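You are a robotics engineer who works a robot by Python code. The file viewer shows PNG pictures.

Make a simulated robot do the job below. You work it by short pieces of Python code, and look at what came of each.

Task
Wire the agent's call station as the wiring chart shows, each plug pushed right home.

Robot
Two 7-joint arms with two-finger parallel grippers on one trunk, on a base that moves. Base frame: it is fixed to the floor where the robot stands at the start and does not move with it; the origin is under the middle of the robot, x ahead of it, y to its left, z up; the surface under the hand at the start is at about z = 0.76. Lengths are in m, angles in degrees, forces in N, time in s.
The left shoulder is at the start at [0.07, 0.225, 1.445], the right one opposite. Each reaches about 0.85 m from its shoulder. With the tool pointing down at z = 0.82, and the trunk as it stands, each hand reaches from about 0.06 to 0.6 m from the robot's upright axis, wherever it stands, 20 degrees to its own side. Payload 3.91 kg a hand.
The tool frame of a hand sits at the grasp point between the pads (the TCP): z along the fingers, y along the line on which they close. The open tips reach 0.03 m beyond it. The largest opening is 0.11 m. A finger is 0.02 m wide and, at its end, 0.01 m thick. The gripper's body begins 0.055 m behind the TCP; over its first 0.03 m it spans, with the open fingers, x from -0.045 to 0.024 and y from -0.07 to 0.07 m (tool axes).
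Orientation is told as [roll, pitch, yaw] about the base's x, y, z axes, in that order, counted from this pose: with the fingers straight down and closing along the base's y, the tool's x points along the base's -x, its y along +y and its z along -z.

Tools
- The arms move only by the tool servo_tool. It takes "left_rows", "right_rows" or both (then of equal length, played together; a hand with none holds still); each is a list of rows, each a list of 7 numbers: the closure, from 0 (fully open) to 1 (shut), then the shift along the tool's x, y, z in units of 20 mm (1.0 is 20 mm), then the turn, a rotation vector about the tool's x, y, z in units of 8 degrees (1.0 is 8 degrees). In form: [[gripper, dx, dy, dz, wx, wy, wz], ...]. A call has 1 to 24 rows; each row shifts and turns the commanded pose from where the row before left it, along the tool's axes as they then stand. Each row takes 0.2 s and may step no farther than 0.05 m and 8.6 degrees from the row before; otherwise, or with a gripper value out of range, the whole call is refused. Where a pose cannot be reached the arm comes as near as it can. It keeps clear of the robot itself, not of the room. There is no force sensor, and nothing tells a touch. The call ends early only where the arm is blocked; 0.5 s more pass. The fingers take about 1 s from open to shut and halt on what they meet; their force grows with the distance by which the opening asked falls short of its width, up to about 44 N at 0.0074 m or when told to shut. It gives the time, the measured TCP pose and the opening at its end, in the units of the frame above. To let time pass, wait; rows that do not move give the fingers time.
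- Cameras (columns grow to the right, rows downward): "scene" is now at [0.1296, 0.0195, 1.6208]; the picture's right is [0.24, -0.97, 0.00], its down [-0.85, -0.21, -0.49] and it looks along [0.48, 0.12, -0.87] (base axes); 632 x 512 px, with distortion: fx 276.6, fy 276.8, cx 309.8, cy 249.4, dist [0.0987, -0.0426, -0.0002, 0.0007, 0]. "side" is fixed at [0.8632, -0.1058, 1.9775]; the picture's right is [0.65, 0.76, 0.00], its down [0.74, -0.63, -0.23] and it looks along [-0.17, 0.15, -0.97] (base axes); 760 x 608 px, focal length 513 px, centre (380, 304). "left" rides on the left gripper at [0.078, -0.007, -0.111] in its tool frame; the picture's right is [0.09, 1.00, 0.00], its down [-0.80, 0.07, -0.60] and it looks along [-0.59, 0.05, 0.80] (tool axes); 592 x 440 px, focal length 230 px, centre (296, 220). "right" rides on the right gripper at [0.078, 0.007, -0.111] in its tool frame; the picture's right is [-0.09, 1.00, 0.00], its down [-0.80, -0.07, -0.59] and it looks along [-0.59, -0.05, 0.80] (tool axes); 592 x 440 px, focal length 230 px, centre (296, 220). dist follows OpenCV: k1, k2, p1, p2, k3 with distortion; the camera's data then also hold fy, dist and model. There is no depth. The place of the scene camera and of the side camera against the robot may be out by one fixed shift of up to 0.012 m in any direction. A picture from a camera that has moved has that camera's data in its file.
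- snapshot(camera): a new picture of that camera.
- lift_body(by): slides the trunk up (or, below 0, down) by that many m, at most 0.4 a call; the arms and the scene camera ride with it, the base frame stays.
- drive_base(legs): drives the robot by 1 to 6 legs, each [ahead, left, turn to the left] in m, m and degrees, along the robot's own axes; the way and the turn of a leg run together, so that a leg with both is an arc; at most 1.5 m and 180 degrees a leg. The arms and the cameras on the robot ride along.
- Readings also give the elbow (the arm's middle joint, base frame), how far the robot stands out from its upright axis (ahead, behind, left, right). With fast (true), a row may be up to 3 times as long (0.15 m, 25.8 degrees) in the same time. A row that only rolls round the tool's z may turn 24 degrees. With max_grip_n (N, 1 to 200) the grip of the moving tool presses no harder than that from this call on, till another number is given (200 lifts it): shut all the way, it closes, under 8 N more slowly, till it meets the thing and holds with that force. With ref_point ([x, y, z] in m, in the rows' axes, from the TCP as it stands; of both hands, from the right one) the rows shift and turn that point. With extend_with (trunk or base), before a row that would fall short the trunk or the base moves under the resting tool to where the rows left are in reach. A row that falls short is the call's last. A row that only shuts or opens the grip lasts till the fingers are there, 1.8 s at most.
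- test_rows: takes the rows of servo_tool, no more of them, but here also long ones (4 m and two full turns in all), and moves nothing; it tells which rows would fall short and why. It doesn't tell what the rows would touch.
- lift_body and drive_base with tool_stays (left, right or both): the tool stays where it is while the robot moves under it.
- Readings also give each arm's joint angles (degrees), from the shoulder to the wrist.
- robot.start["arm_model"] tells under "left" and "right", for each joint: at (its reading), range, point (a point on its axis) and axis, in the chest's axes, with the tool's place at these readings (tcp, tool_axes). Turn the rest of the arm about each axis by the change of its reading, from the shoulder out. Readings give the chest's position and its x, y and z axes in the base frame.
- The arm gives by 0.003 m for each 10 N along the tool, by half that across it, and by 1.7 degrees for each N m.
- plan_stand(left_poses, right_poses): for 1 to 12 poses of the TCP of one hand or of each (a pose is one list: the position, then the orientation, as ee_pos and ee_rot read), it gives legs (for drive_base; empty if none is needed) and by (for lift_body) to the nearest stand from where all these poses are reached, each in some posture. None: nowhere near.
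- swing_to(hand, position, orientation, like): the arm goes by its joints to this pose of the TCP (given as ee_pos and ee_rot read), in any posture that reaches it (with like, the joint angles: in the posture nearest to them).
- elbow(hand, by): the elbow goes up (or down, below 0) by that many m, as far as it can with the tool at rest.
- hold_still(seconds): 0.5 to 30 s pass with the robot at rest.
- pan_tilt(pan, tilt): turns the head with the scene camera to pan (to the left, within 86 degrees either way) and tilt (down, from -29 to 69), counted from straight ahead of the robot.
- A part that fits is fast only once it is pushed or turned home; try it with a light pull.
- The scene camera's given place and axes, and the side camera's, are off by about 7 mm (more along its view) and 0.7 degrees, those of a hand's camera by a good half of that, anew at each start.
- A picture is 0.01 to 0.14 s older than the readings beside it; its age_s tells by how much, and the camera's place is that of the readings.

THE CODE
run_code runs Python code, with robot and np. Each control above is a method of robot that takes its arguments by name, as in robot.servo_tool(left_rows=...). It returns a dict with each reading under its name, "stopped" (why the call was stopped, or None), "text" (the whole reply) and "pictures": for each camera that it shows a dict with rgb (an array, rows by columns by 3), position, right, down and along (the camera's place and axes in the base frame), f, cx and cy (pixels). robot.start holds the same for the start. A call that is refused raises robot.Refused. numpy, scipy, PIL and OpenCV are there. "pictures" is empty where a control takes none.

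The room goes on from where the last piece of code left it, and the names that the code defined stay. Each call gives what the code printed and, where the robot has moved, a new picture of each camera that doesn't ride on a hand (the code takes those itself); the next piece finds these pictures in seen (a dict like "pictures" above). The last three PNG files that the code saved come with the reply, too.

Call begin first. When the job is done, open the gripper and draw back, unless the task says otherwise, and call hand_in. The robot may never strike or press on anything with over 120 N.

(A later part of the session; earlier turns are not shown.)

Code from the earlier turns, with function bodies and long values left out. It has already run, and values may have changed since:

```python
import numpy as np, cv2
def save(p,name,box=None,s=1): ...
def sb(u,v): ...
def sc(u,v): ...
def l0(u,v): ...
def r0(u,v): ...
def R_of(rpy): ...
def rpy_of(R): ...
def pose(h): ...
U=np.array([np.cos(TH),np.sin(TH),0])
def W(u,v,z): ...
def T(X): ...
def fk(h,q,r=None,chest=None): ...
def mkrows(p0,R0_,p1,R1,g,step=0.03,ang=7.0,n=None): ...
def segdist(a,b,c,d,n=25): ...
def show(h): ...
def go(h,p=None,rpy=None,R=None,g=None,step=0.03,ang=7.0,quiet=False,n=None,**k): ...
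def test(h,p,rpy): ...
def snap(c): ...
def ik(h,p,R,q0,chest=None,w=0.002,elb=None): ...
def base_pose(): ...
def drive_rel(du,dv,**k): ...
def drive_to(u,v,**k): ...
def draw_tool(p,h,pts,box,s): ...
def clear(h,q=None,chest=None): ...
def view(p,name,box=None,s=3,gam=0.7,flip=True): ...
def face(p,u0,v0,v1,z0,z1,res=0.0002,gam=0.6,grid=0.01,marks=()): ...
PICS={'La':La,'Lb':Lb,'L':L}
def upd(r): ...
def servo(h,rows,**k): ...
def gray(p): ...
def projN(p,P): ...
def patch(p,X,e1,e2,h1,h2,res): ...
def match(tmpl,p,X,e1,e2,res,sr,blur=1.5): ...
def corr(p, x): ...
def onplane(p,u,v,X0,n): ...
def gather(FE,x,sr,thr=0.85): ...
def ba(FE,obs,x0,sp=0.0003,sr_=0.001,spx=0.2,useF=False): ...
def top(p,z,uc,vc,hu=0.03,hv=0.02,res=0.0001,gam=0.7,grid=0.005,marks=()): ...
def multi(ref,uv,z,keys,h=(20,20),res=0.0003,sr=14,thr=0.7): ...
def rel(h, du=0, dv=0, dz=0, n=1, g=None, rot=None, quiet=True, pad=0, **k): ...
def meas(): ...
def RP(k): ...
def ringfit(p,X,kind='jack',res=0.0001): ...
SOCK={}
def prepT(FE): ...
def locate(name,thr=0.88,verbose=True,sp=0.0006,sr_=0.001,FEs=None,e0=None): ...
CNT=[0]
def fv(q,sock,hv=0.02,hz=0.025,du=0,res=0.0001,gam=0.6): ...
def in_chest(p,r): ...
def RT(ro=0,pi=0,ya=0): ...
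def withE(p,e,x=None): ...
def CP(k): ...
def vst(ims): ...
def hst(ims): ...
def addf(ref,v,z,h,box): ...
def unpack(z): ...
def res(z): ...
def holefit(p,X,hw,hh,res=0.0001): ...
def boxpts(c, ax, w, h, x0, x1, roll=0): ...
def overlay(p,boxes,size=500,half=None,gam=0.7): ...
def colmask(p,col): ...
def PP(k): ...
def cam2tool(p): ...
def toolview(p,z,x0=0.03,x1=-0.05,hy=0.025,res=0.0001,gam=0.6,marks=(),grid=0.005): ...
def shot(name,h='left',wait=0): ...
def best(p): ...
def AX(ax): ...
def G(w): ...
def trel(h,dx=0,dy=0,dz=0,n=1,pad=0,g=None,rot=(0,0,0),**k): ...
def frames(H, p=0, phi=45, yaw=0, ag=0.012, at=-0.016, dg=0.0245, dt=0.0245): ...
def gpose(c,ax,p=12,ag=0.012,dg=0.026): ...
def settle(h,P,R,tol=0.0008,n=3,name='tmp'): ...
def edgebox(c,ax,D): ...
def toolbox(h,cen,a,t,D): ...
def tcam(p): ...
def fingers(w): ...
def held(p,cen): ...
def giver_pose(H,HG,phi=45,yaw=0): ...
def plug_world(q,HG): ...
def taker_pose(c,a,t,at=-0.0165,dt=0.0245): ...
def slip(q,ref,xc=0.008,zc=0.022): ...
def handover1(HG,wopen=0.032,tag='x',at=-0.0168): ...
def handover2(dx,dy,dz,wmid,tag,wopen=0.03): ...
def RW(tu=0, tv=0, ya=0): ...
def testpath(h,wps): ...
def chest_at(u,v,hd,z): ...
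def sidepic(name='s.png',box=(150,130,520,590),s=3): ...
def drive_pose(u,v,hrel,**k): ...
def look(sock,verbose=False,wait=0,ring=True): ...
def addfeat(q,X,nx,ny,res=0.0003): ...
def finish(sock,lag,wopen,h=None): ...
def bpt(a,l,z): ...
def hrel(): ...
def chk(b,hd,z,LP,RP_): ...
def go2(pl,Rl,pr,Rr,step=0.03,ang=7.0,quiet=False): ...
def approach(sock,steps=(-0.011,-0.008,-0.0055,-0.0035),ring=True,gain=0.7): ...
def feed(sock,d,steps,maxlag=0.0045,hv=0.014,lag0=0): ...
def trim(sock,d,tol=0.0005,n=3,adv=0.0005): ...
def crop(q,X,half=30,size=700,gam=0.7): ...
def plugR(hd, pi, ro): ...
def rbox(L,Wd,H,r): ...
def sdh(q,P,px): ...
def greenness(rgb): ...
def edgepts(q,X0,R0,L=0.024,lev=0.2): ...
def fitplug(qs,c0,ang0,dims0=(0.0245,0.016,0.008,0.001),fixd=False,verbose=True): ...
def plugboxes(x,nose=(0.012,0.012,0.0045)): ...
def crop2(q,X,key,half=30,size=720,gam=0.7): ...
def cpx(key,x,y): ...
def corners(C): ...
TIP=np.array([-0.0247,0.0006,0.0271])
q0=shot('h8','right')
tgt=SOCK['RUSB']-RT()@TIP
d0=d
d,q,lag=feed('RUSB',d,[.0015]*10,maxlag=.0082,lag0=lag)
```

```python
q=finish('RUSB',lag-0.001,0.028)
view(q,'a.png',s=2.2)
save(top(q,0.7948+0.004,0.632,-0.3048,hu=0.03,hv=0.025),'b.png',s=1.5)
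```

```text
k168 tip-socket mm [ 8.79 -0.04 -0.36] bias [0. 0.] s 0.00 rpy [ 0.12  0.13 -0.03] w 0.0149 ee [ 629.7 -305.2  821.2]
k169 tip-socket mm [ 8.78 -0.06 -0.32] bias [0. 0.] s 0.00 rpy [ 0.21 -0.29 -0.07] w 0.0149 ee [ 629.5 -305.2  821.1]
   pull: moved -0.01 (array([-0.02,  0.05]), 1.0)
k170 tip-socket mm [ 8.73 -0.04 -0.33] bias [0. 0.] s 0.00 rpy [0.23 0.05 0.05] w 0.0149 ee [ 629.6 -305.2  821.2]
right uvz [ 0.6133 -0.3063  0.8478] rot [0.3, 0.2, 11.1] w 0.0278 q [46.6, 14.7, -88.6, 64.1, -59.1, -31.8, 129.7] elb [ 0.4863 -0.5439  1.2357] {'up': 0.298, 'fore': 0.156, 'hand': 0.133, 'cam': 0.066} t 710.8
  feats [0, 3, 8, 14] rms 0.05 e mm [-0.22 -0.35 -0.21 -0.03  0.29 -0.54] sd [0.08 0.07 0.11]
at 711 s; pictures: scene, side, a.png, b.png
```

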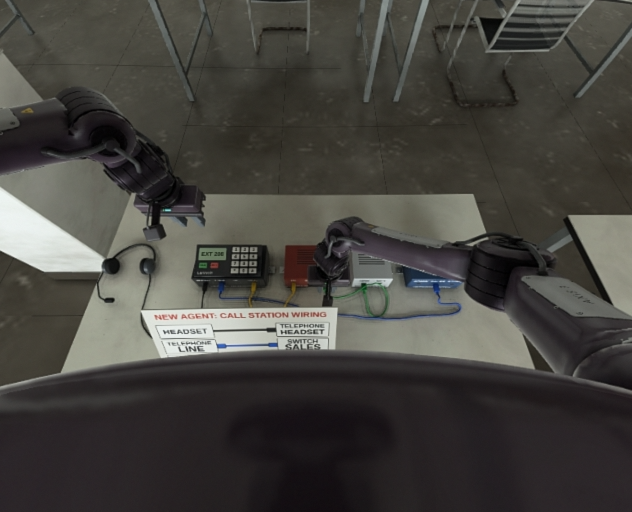

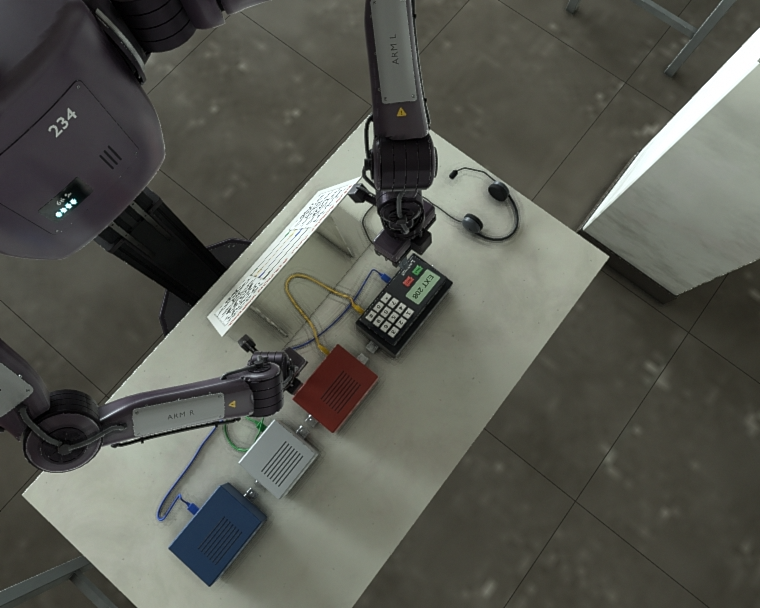

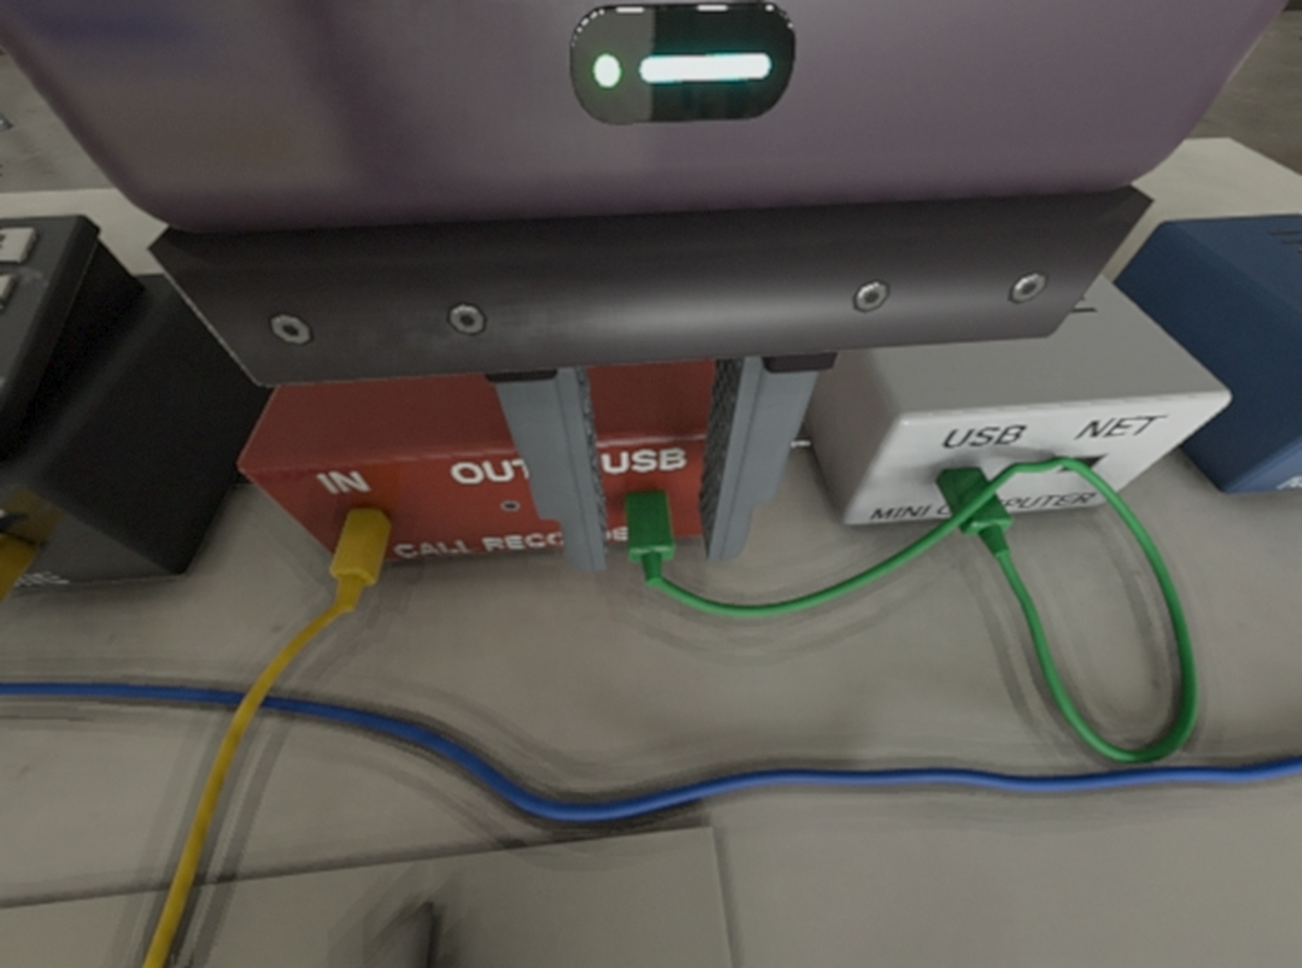

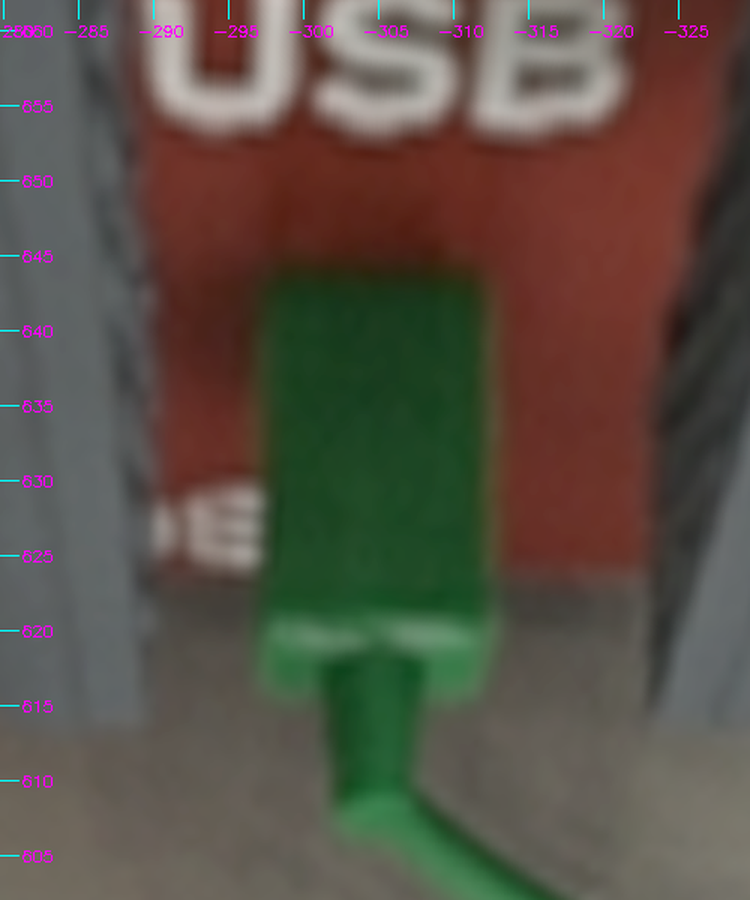

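```python
go('right',W(0.625,-0.306,0.877),R=RT(),step=0.012)
go('right',W(0.66,-0.32,0.93),R=RT(),step=0.02)
ims=[]
def gapview(q,sock,zt): 
    u,v,z=T(SOCK[sock]); return top(q,z+zt,0.636,v,hu=0.025,hv=0.016,gam=0.55)
go('right',W(0.70,-0.37,0.905),R=RT(0,8,0),g=G(0.09),step=0.02)
shot('f1','right',wait=0.5); qa=CP('f1')
go('right',W(0.68,-0.60,0.905),R=RT(0,8,0),step=0.035)
shot('f2','right',wait=0.5); qb=CP('f2')
go('right',W(0.60,-0.58,1.10),R=RT(0,-10,0),g=0.0,step=0.035)
go('left',W(0.72,0.0,0.98),R=RT(),g=G(0.09),step=0.03)
go('left',W(0.70,-0.03,0.925),R=RT(0,8,0),step=0.02)
shot('f3','left',wait=0.5); qc=CP('f3')
save(hst([gapview(qc,'HS',0.005),gapview(qc,'LINE',0.005),gapview(qc,'REC',0.005),gapview(qc,'IN_FE',0.005)]),'a.png',s=1.2)
save(hst([gapview(qa,'IN',0.005),gapview(qa,'RUSB',0.004),gapview(qa,'CUSB',0.004),gapview(qb,'SALES',0.005)]),'b.png',s=1.2)
view(qc,'c.png',s=2.2)
```

```text
right uvz [ 0.6243 -0.3055  0.8779] rot [-0.3, -0.2, 11.1] w 0.0278 q [49.9, 15.7, -88.0, 68.3, -64.3, -31.9, 134.3] elb [ 0.4949 -0.546   1.2518] {'up': 0.311, 'fore': 0.182, 'hand': 0.14, 'cam': 0.045} t 712.3
right uvz [ 0.6593 -0.3183  0.9302] rot [0.2, -0.3, 11.1] w 0.0278 q [54.7, 18.1, -83.3, 71.0, -72.2, -29.7, 135.8] elb [ 0.5114 -0.5601  1.2695] {'up': 0.336, 'fore': 0.241, 'hand': 0.17, 'cam': 0.074} t 713.6
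right uvz [ 0.7011 -0.3715  0.9048] rot [-0.1, 8.0, 10.8] w 0.0891 q [57.5, 12.7, -83.0, 46.2, -73.6, -17.8, 119.7] elb [ 0.522  -0.5307  1.2792] {'up': 0.326, 'fore': 0.274, 'hand': 0.229, 'cam': 0.141} t 715.0
right uvz [ 0.6802 -0.5994  0.9026] rot [0.1, 8.0, 11.1] w 0.0891 q [55.0, 40.5, -82.2, 55.3, -69.8, -10.8, 101.2] elb [ 0.4687 -0.667   1.3035] {'up': 0.432, 'fore': 0.381, 'hand': 0.342, 'cam': 0.295} t 717.9
right uvz [ 0.5997 -0.5801  1.1015] rot [-0.3, -9.8, 11.3] w 0.1098 q [58.5, 77.6, -70.7, 120.6, -75.4, -18.1, 129.0] elb [ 0.3469 -0.7739  1.3985] {'up': 0.493, 'fore': 0.437, 'hand': 0.284, 'cam': 0.31} t 720.4
left uvz [0.7208 0.0013 0.9791] rot [0.1, 0.0, 11.0] w 0.0902 q [79.6, 38.6, -113.4, 74.8, -58.9, -0.6, 127.8] elb [0.51   0.1361 1.3914] {'up': 0.367, 'fore': 0.306, 'hand': 0.221, 'cam': 0.149} t 722.5
left uvz [ 0.699  -0.0284  0.925 ] rot [-0.2, 8.3, 11.1] w 0.0902 q [72.9, 28.7, -113.1, 62.4, -61.8, 5.3, 126.7] elb [0.5252 0.0904 1.3503] {'up': 0.326, 'fore': 0.273, 'hand': 0.212, 'cam': 0.132} t 724.4
at 725 s; pictures: scene, side, a.png, b.png, c.png
```

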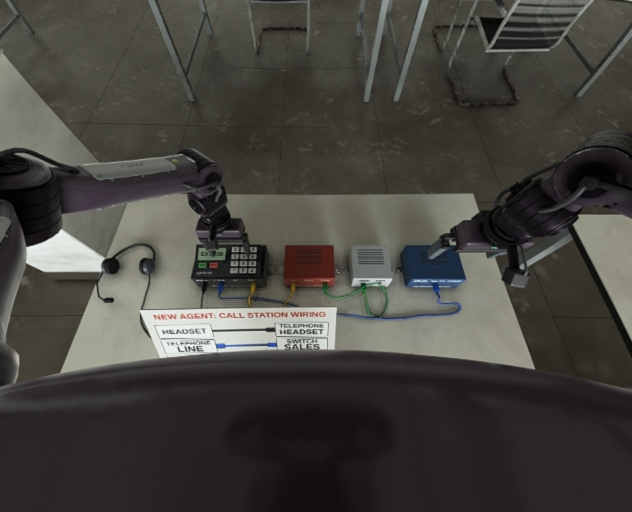

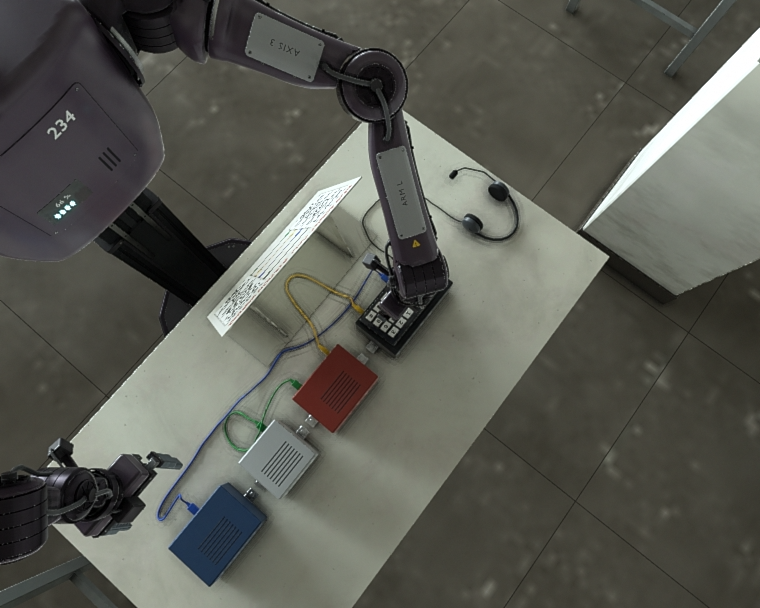

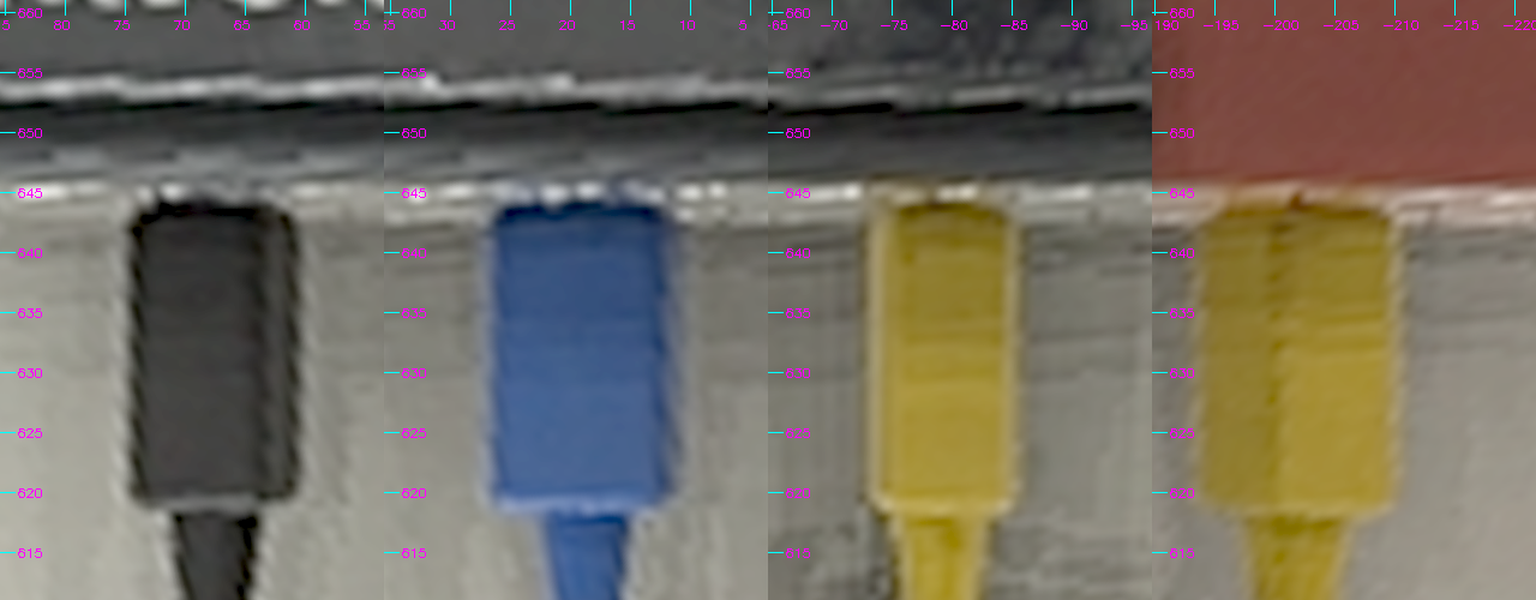

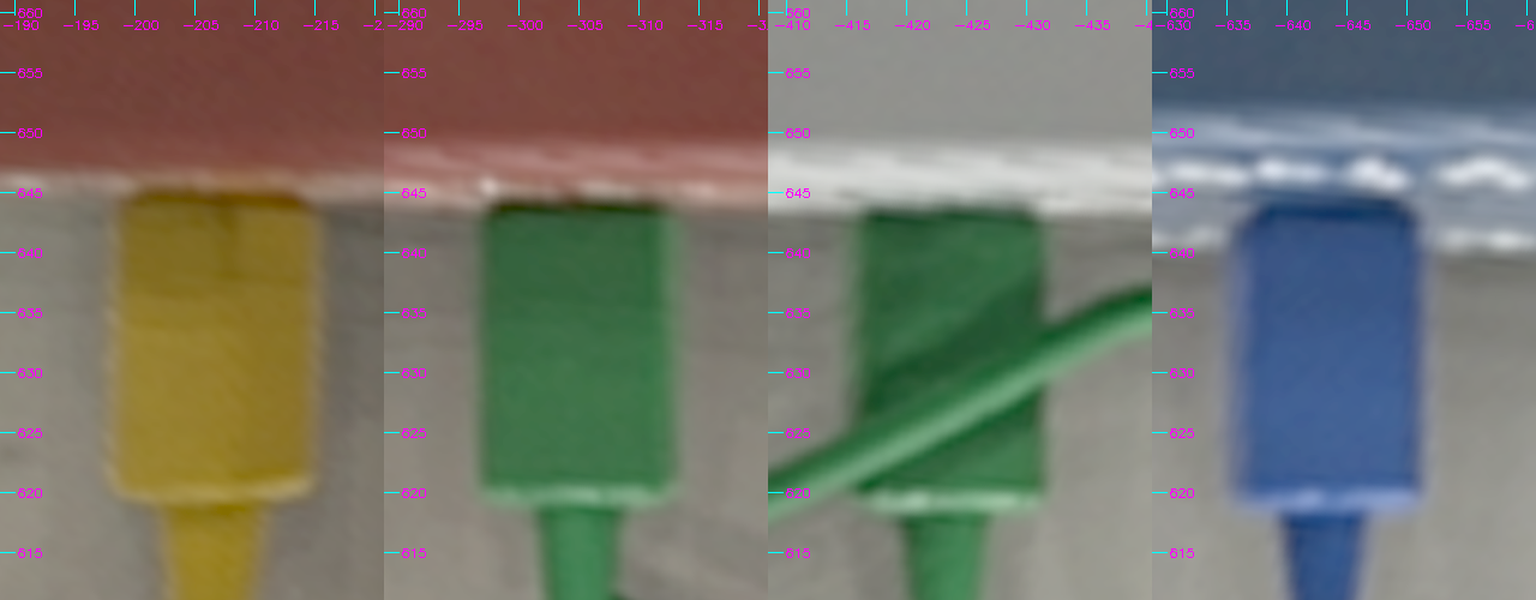

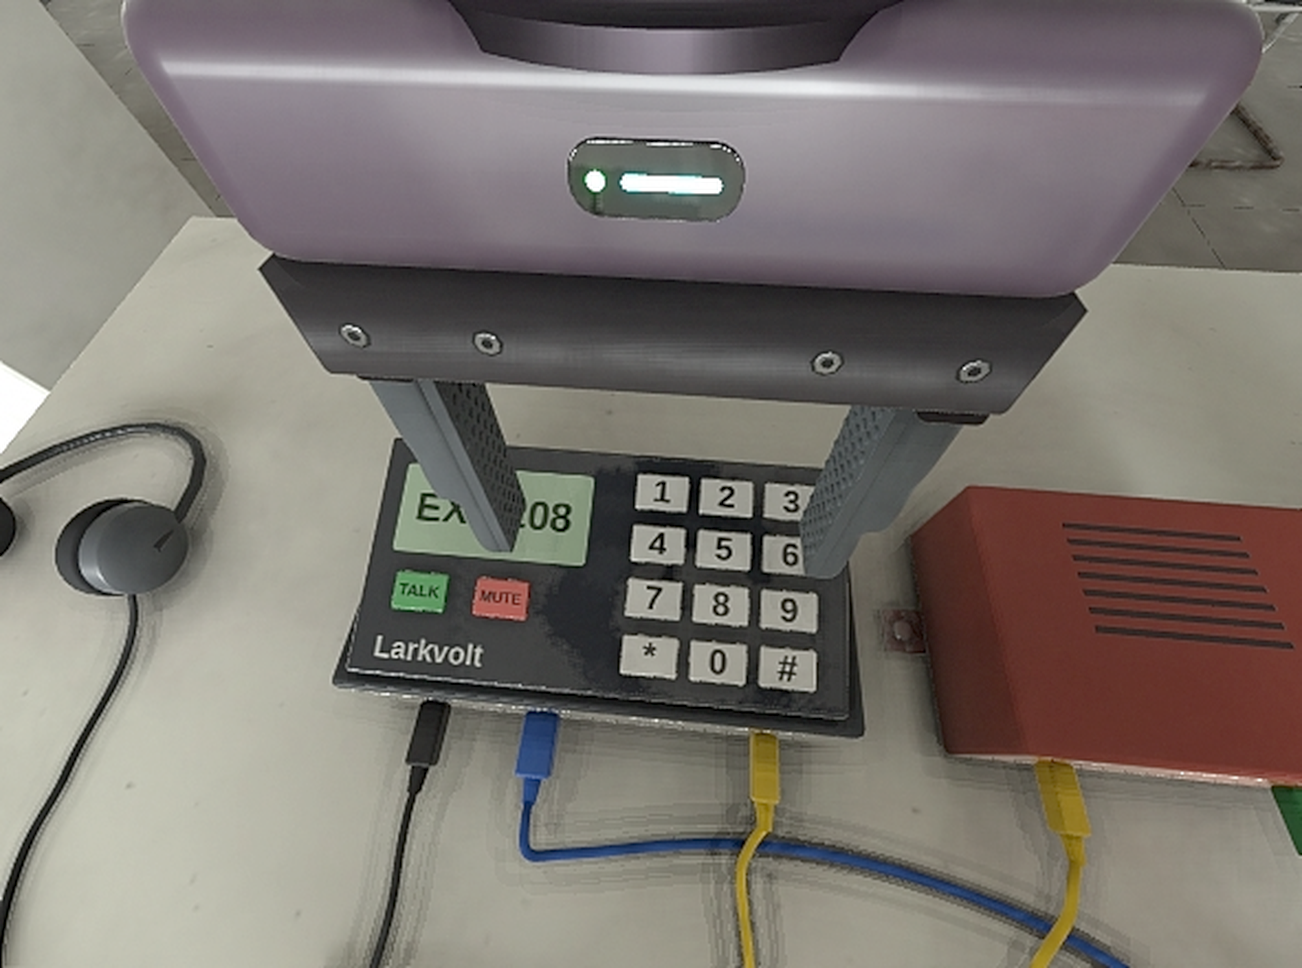

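```python
go('left',W(0.71,0.03,1.03),R=RT(),step=0.03)
go('left',W(0.69,0.08,1.17),R=RT(0,-15,0),g=0.0,step=0.035)
go('right',W(0.64,-0.60,1.17),R=RT(0,-15,0),g=0.0,step=0.035)
drive_pose(-0.15,-0.20,0)
upd(robot.pan_tilt(pan=0,tilt=48))
upd(robot.hold_still(seconds=3))
p=snap('scene'); save(p,'a.png',box=(130,150,520,340),s=4)
ps=snap('side'); s0=robot.start['pictures']['side']
save(hst([s0['rgb'][80:600,20:620],ps['rgb'][80:600,20:620]]),'b.png',s=1.3)
show('left');show('right')
```

```text
left uvz [0.7103 0.0301 1.0297] rot [-0.1, -0.1, 11.0] w 0.0902 q [86.4, 47.2, -111.4, 84.0, -65.5, -0.1, 127.3] elb [0.4858 0.1712 1.4112] {'up': 0.391, 'fore': 0.336, 'hand': 0.213, 'cam': 0.173} t 726.9
left uvz [0.6904 0.0794 1.1708] rot [-0.1, -15.3, 11.0] w 0.11 q [101.5, 71.2, -105.6, 109.0, -72.0, -7.3, 126.8] elb [0.3811 0.2423 1.4561] {'up': 0.449, 'fore': 0.414, 'hand': 0.241, 'cam': 0.247} t 728.4
right uvz [ 0.6385 -0.5998  1.1732] rot [0.2, -15.1, 10.8] w 0.1098 q [64.0, 79.2, -62.9, 119.2, -81.3, -12.6, 127.4] elb [ 0.3388 -0.7811  1.415 ] {'up': 0.493, 'fore': 0.501, 'hand': 0.34, 'cam': 0.363} t 729.4
base uv [-0.1545 -0.2001] 0.0
left uvz [0.3375 0.1393 1.171 ] rot [-0.1, -15.0, 11.0] w 0.11 q [101.5, 70.9, -105.6, 108.8, -72.3, -7.1, 126.8] elb [0.033  0.3042 1.4544] {'up': 0.66, 'fore': 0.461, 'hand': 0.219, 'cam': 0.367} t 736.5
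right uvz [ 0.2862 -0.5386  1.1734] rot [0.2, -15.0, 10.7] w 0.1098 q [64.0, 79.2, -62.9, 119.2, -81.4, -12.6, 127.5] elb [-0.0146 -0.7175  1.4158] {'up': 0.711, 'fore': 0.537, 'hand': 0.335, 'cam': 0.46} t 736.5
at 736 s; pictures: scene, side, a.png, b.png
```

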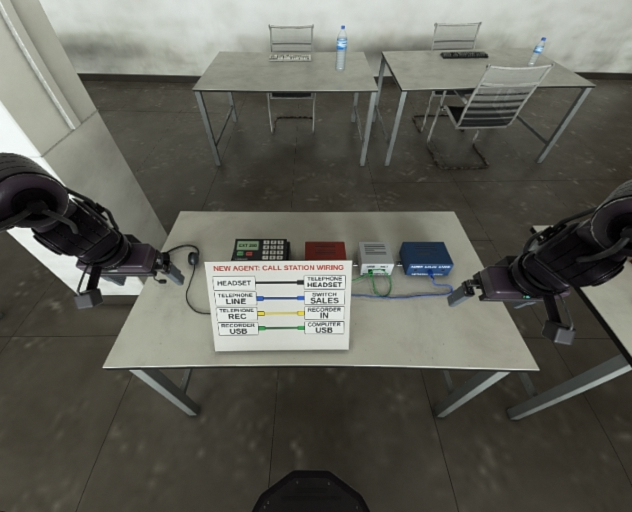

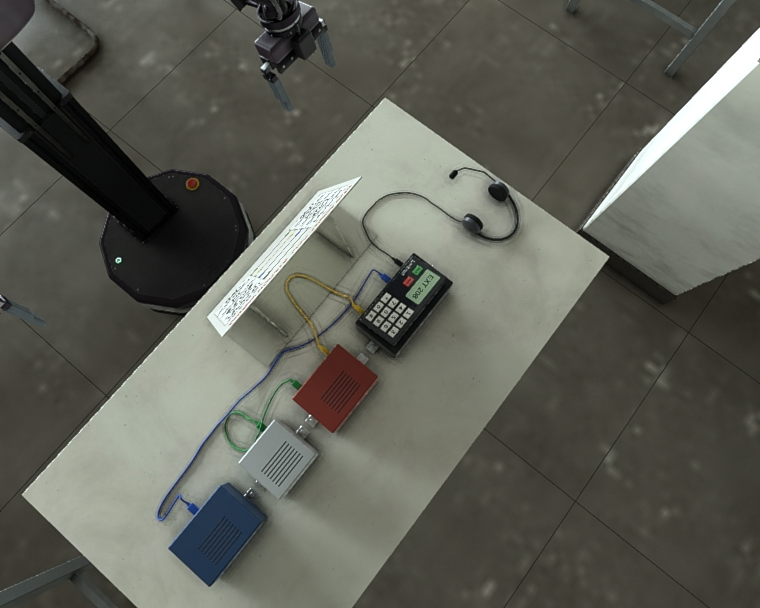

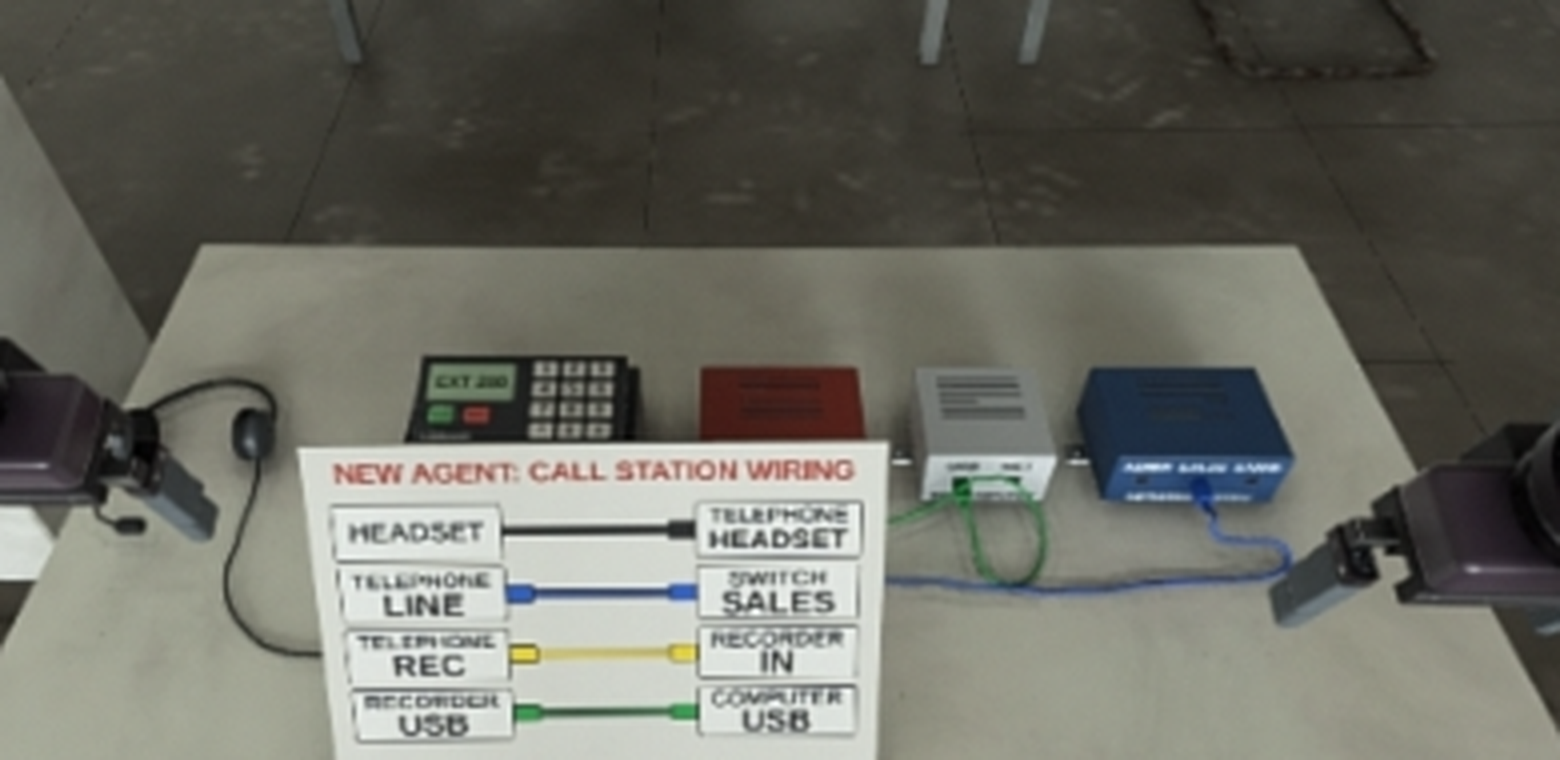

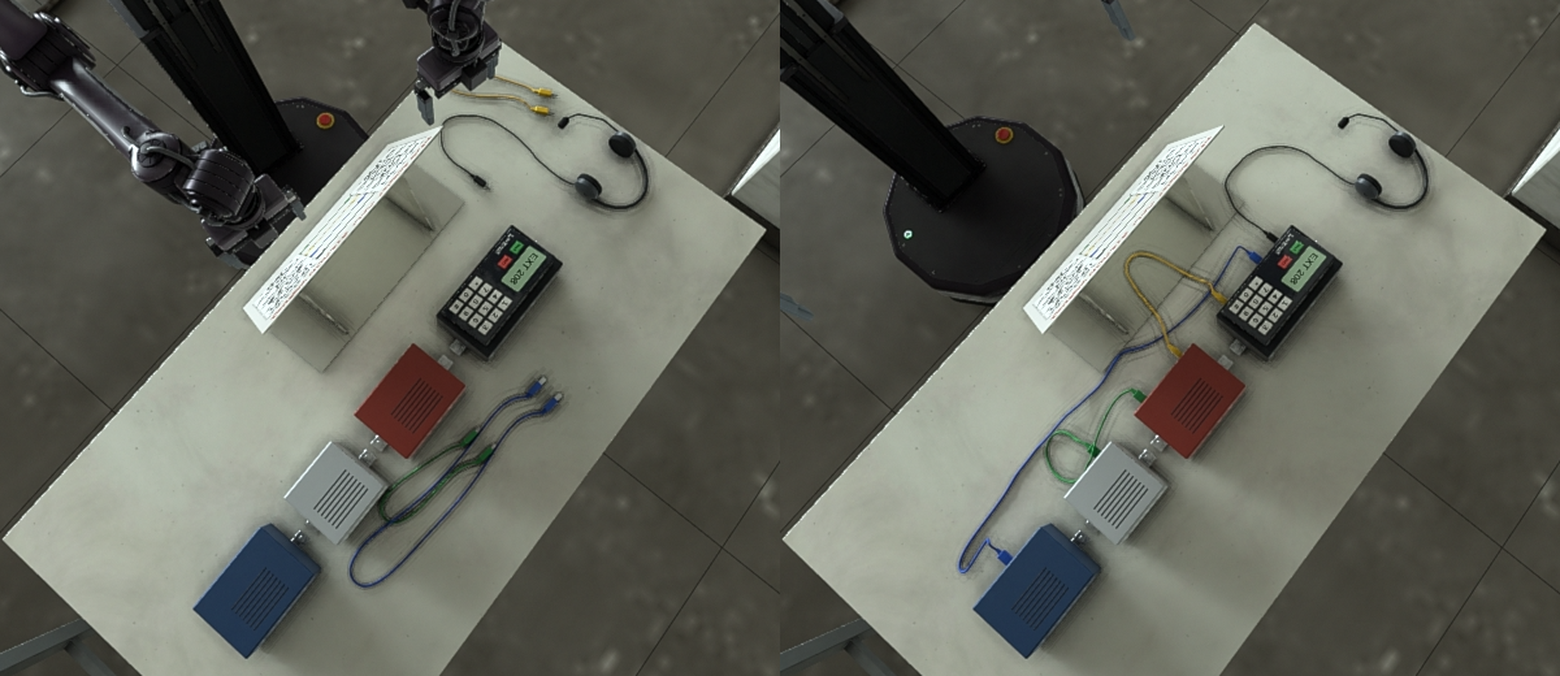

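```python
A=s0['rgb'][150:350,190:540]; B=ps['rgb'][150:350,190:540]
save(np.vstack([A,B,np.clip(np.abs(A.astype(int)-B)*3,0,255).astype(np.uint8)]),'a.png',s=2.5)
```

```text
at 736 s; pictures: a.png
```

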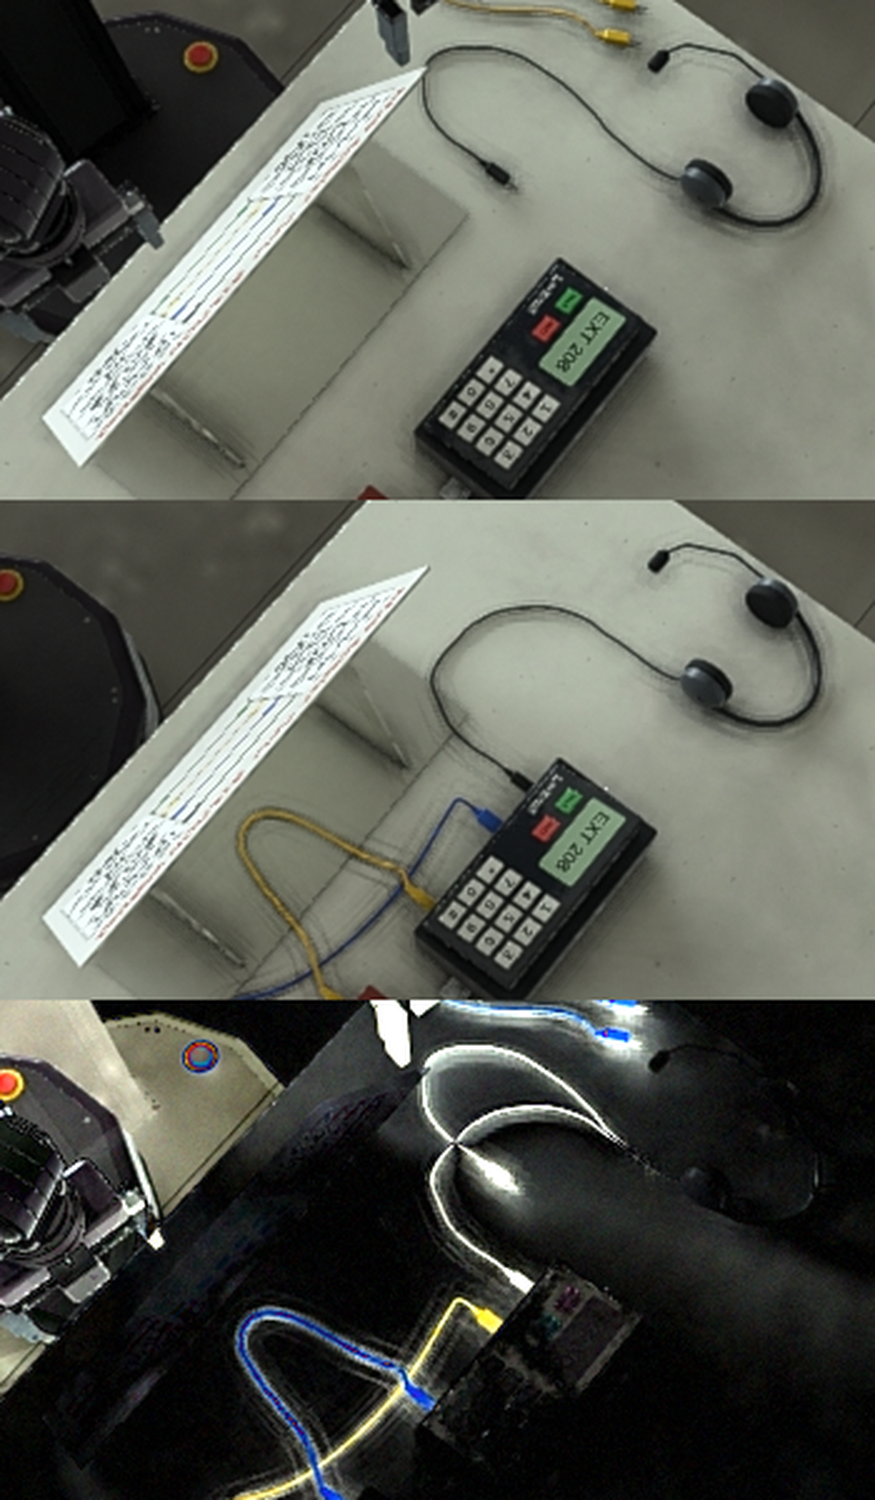

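Request:
hand_in()

```text
Handed in.
```

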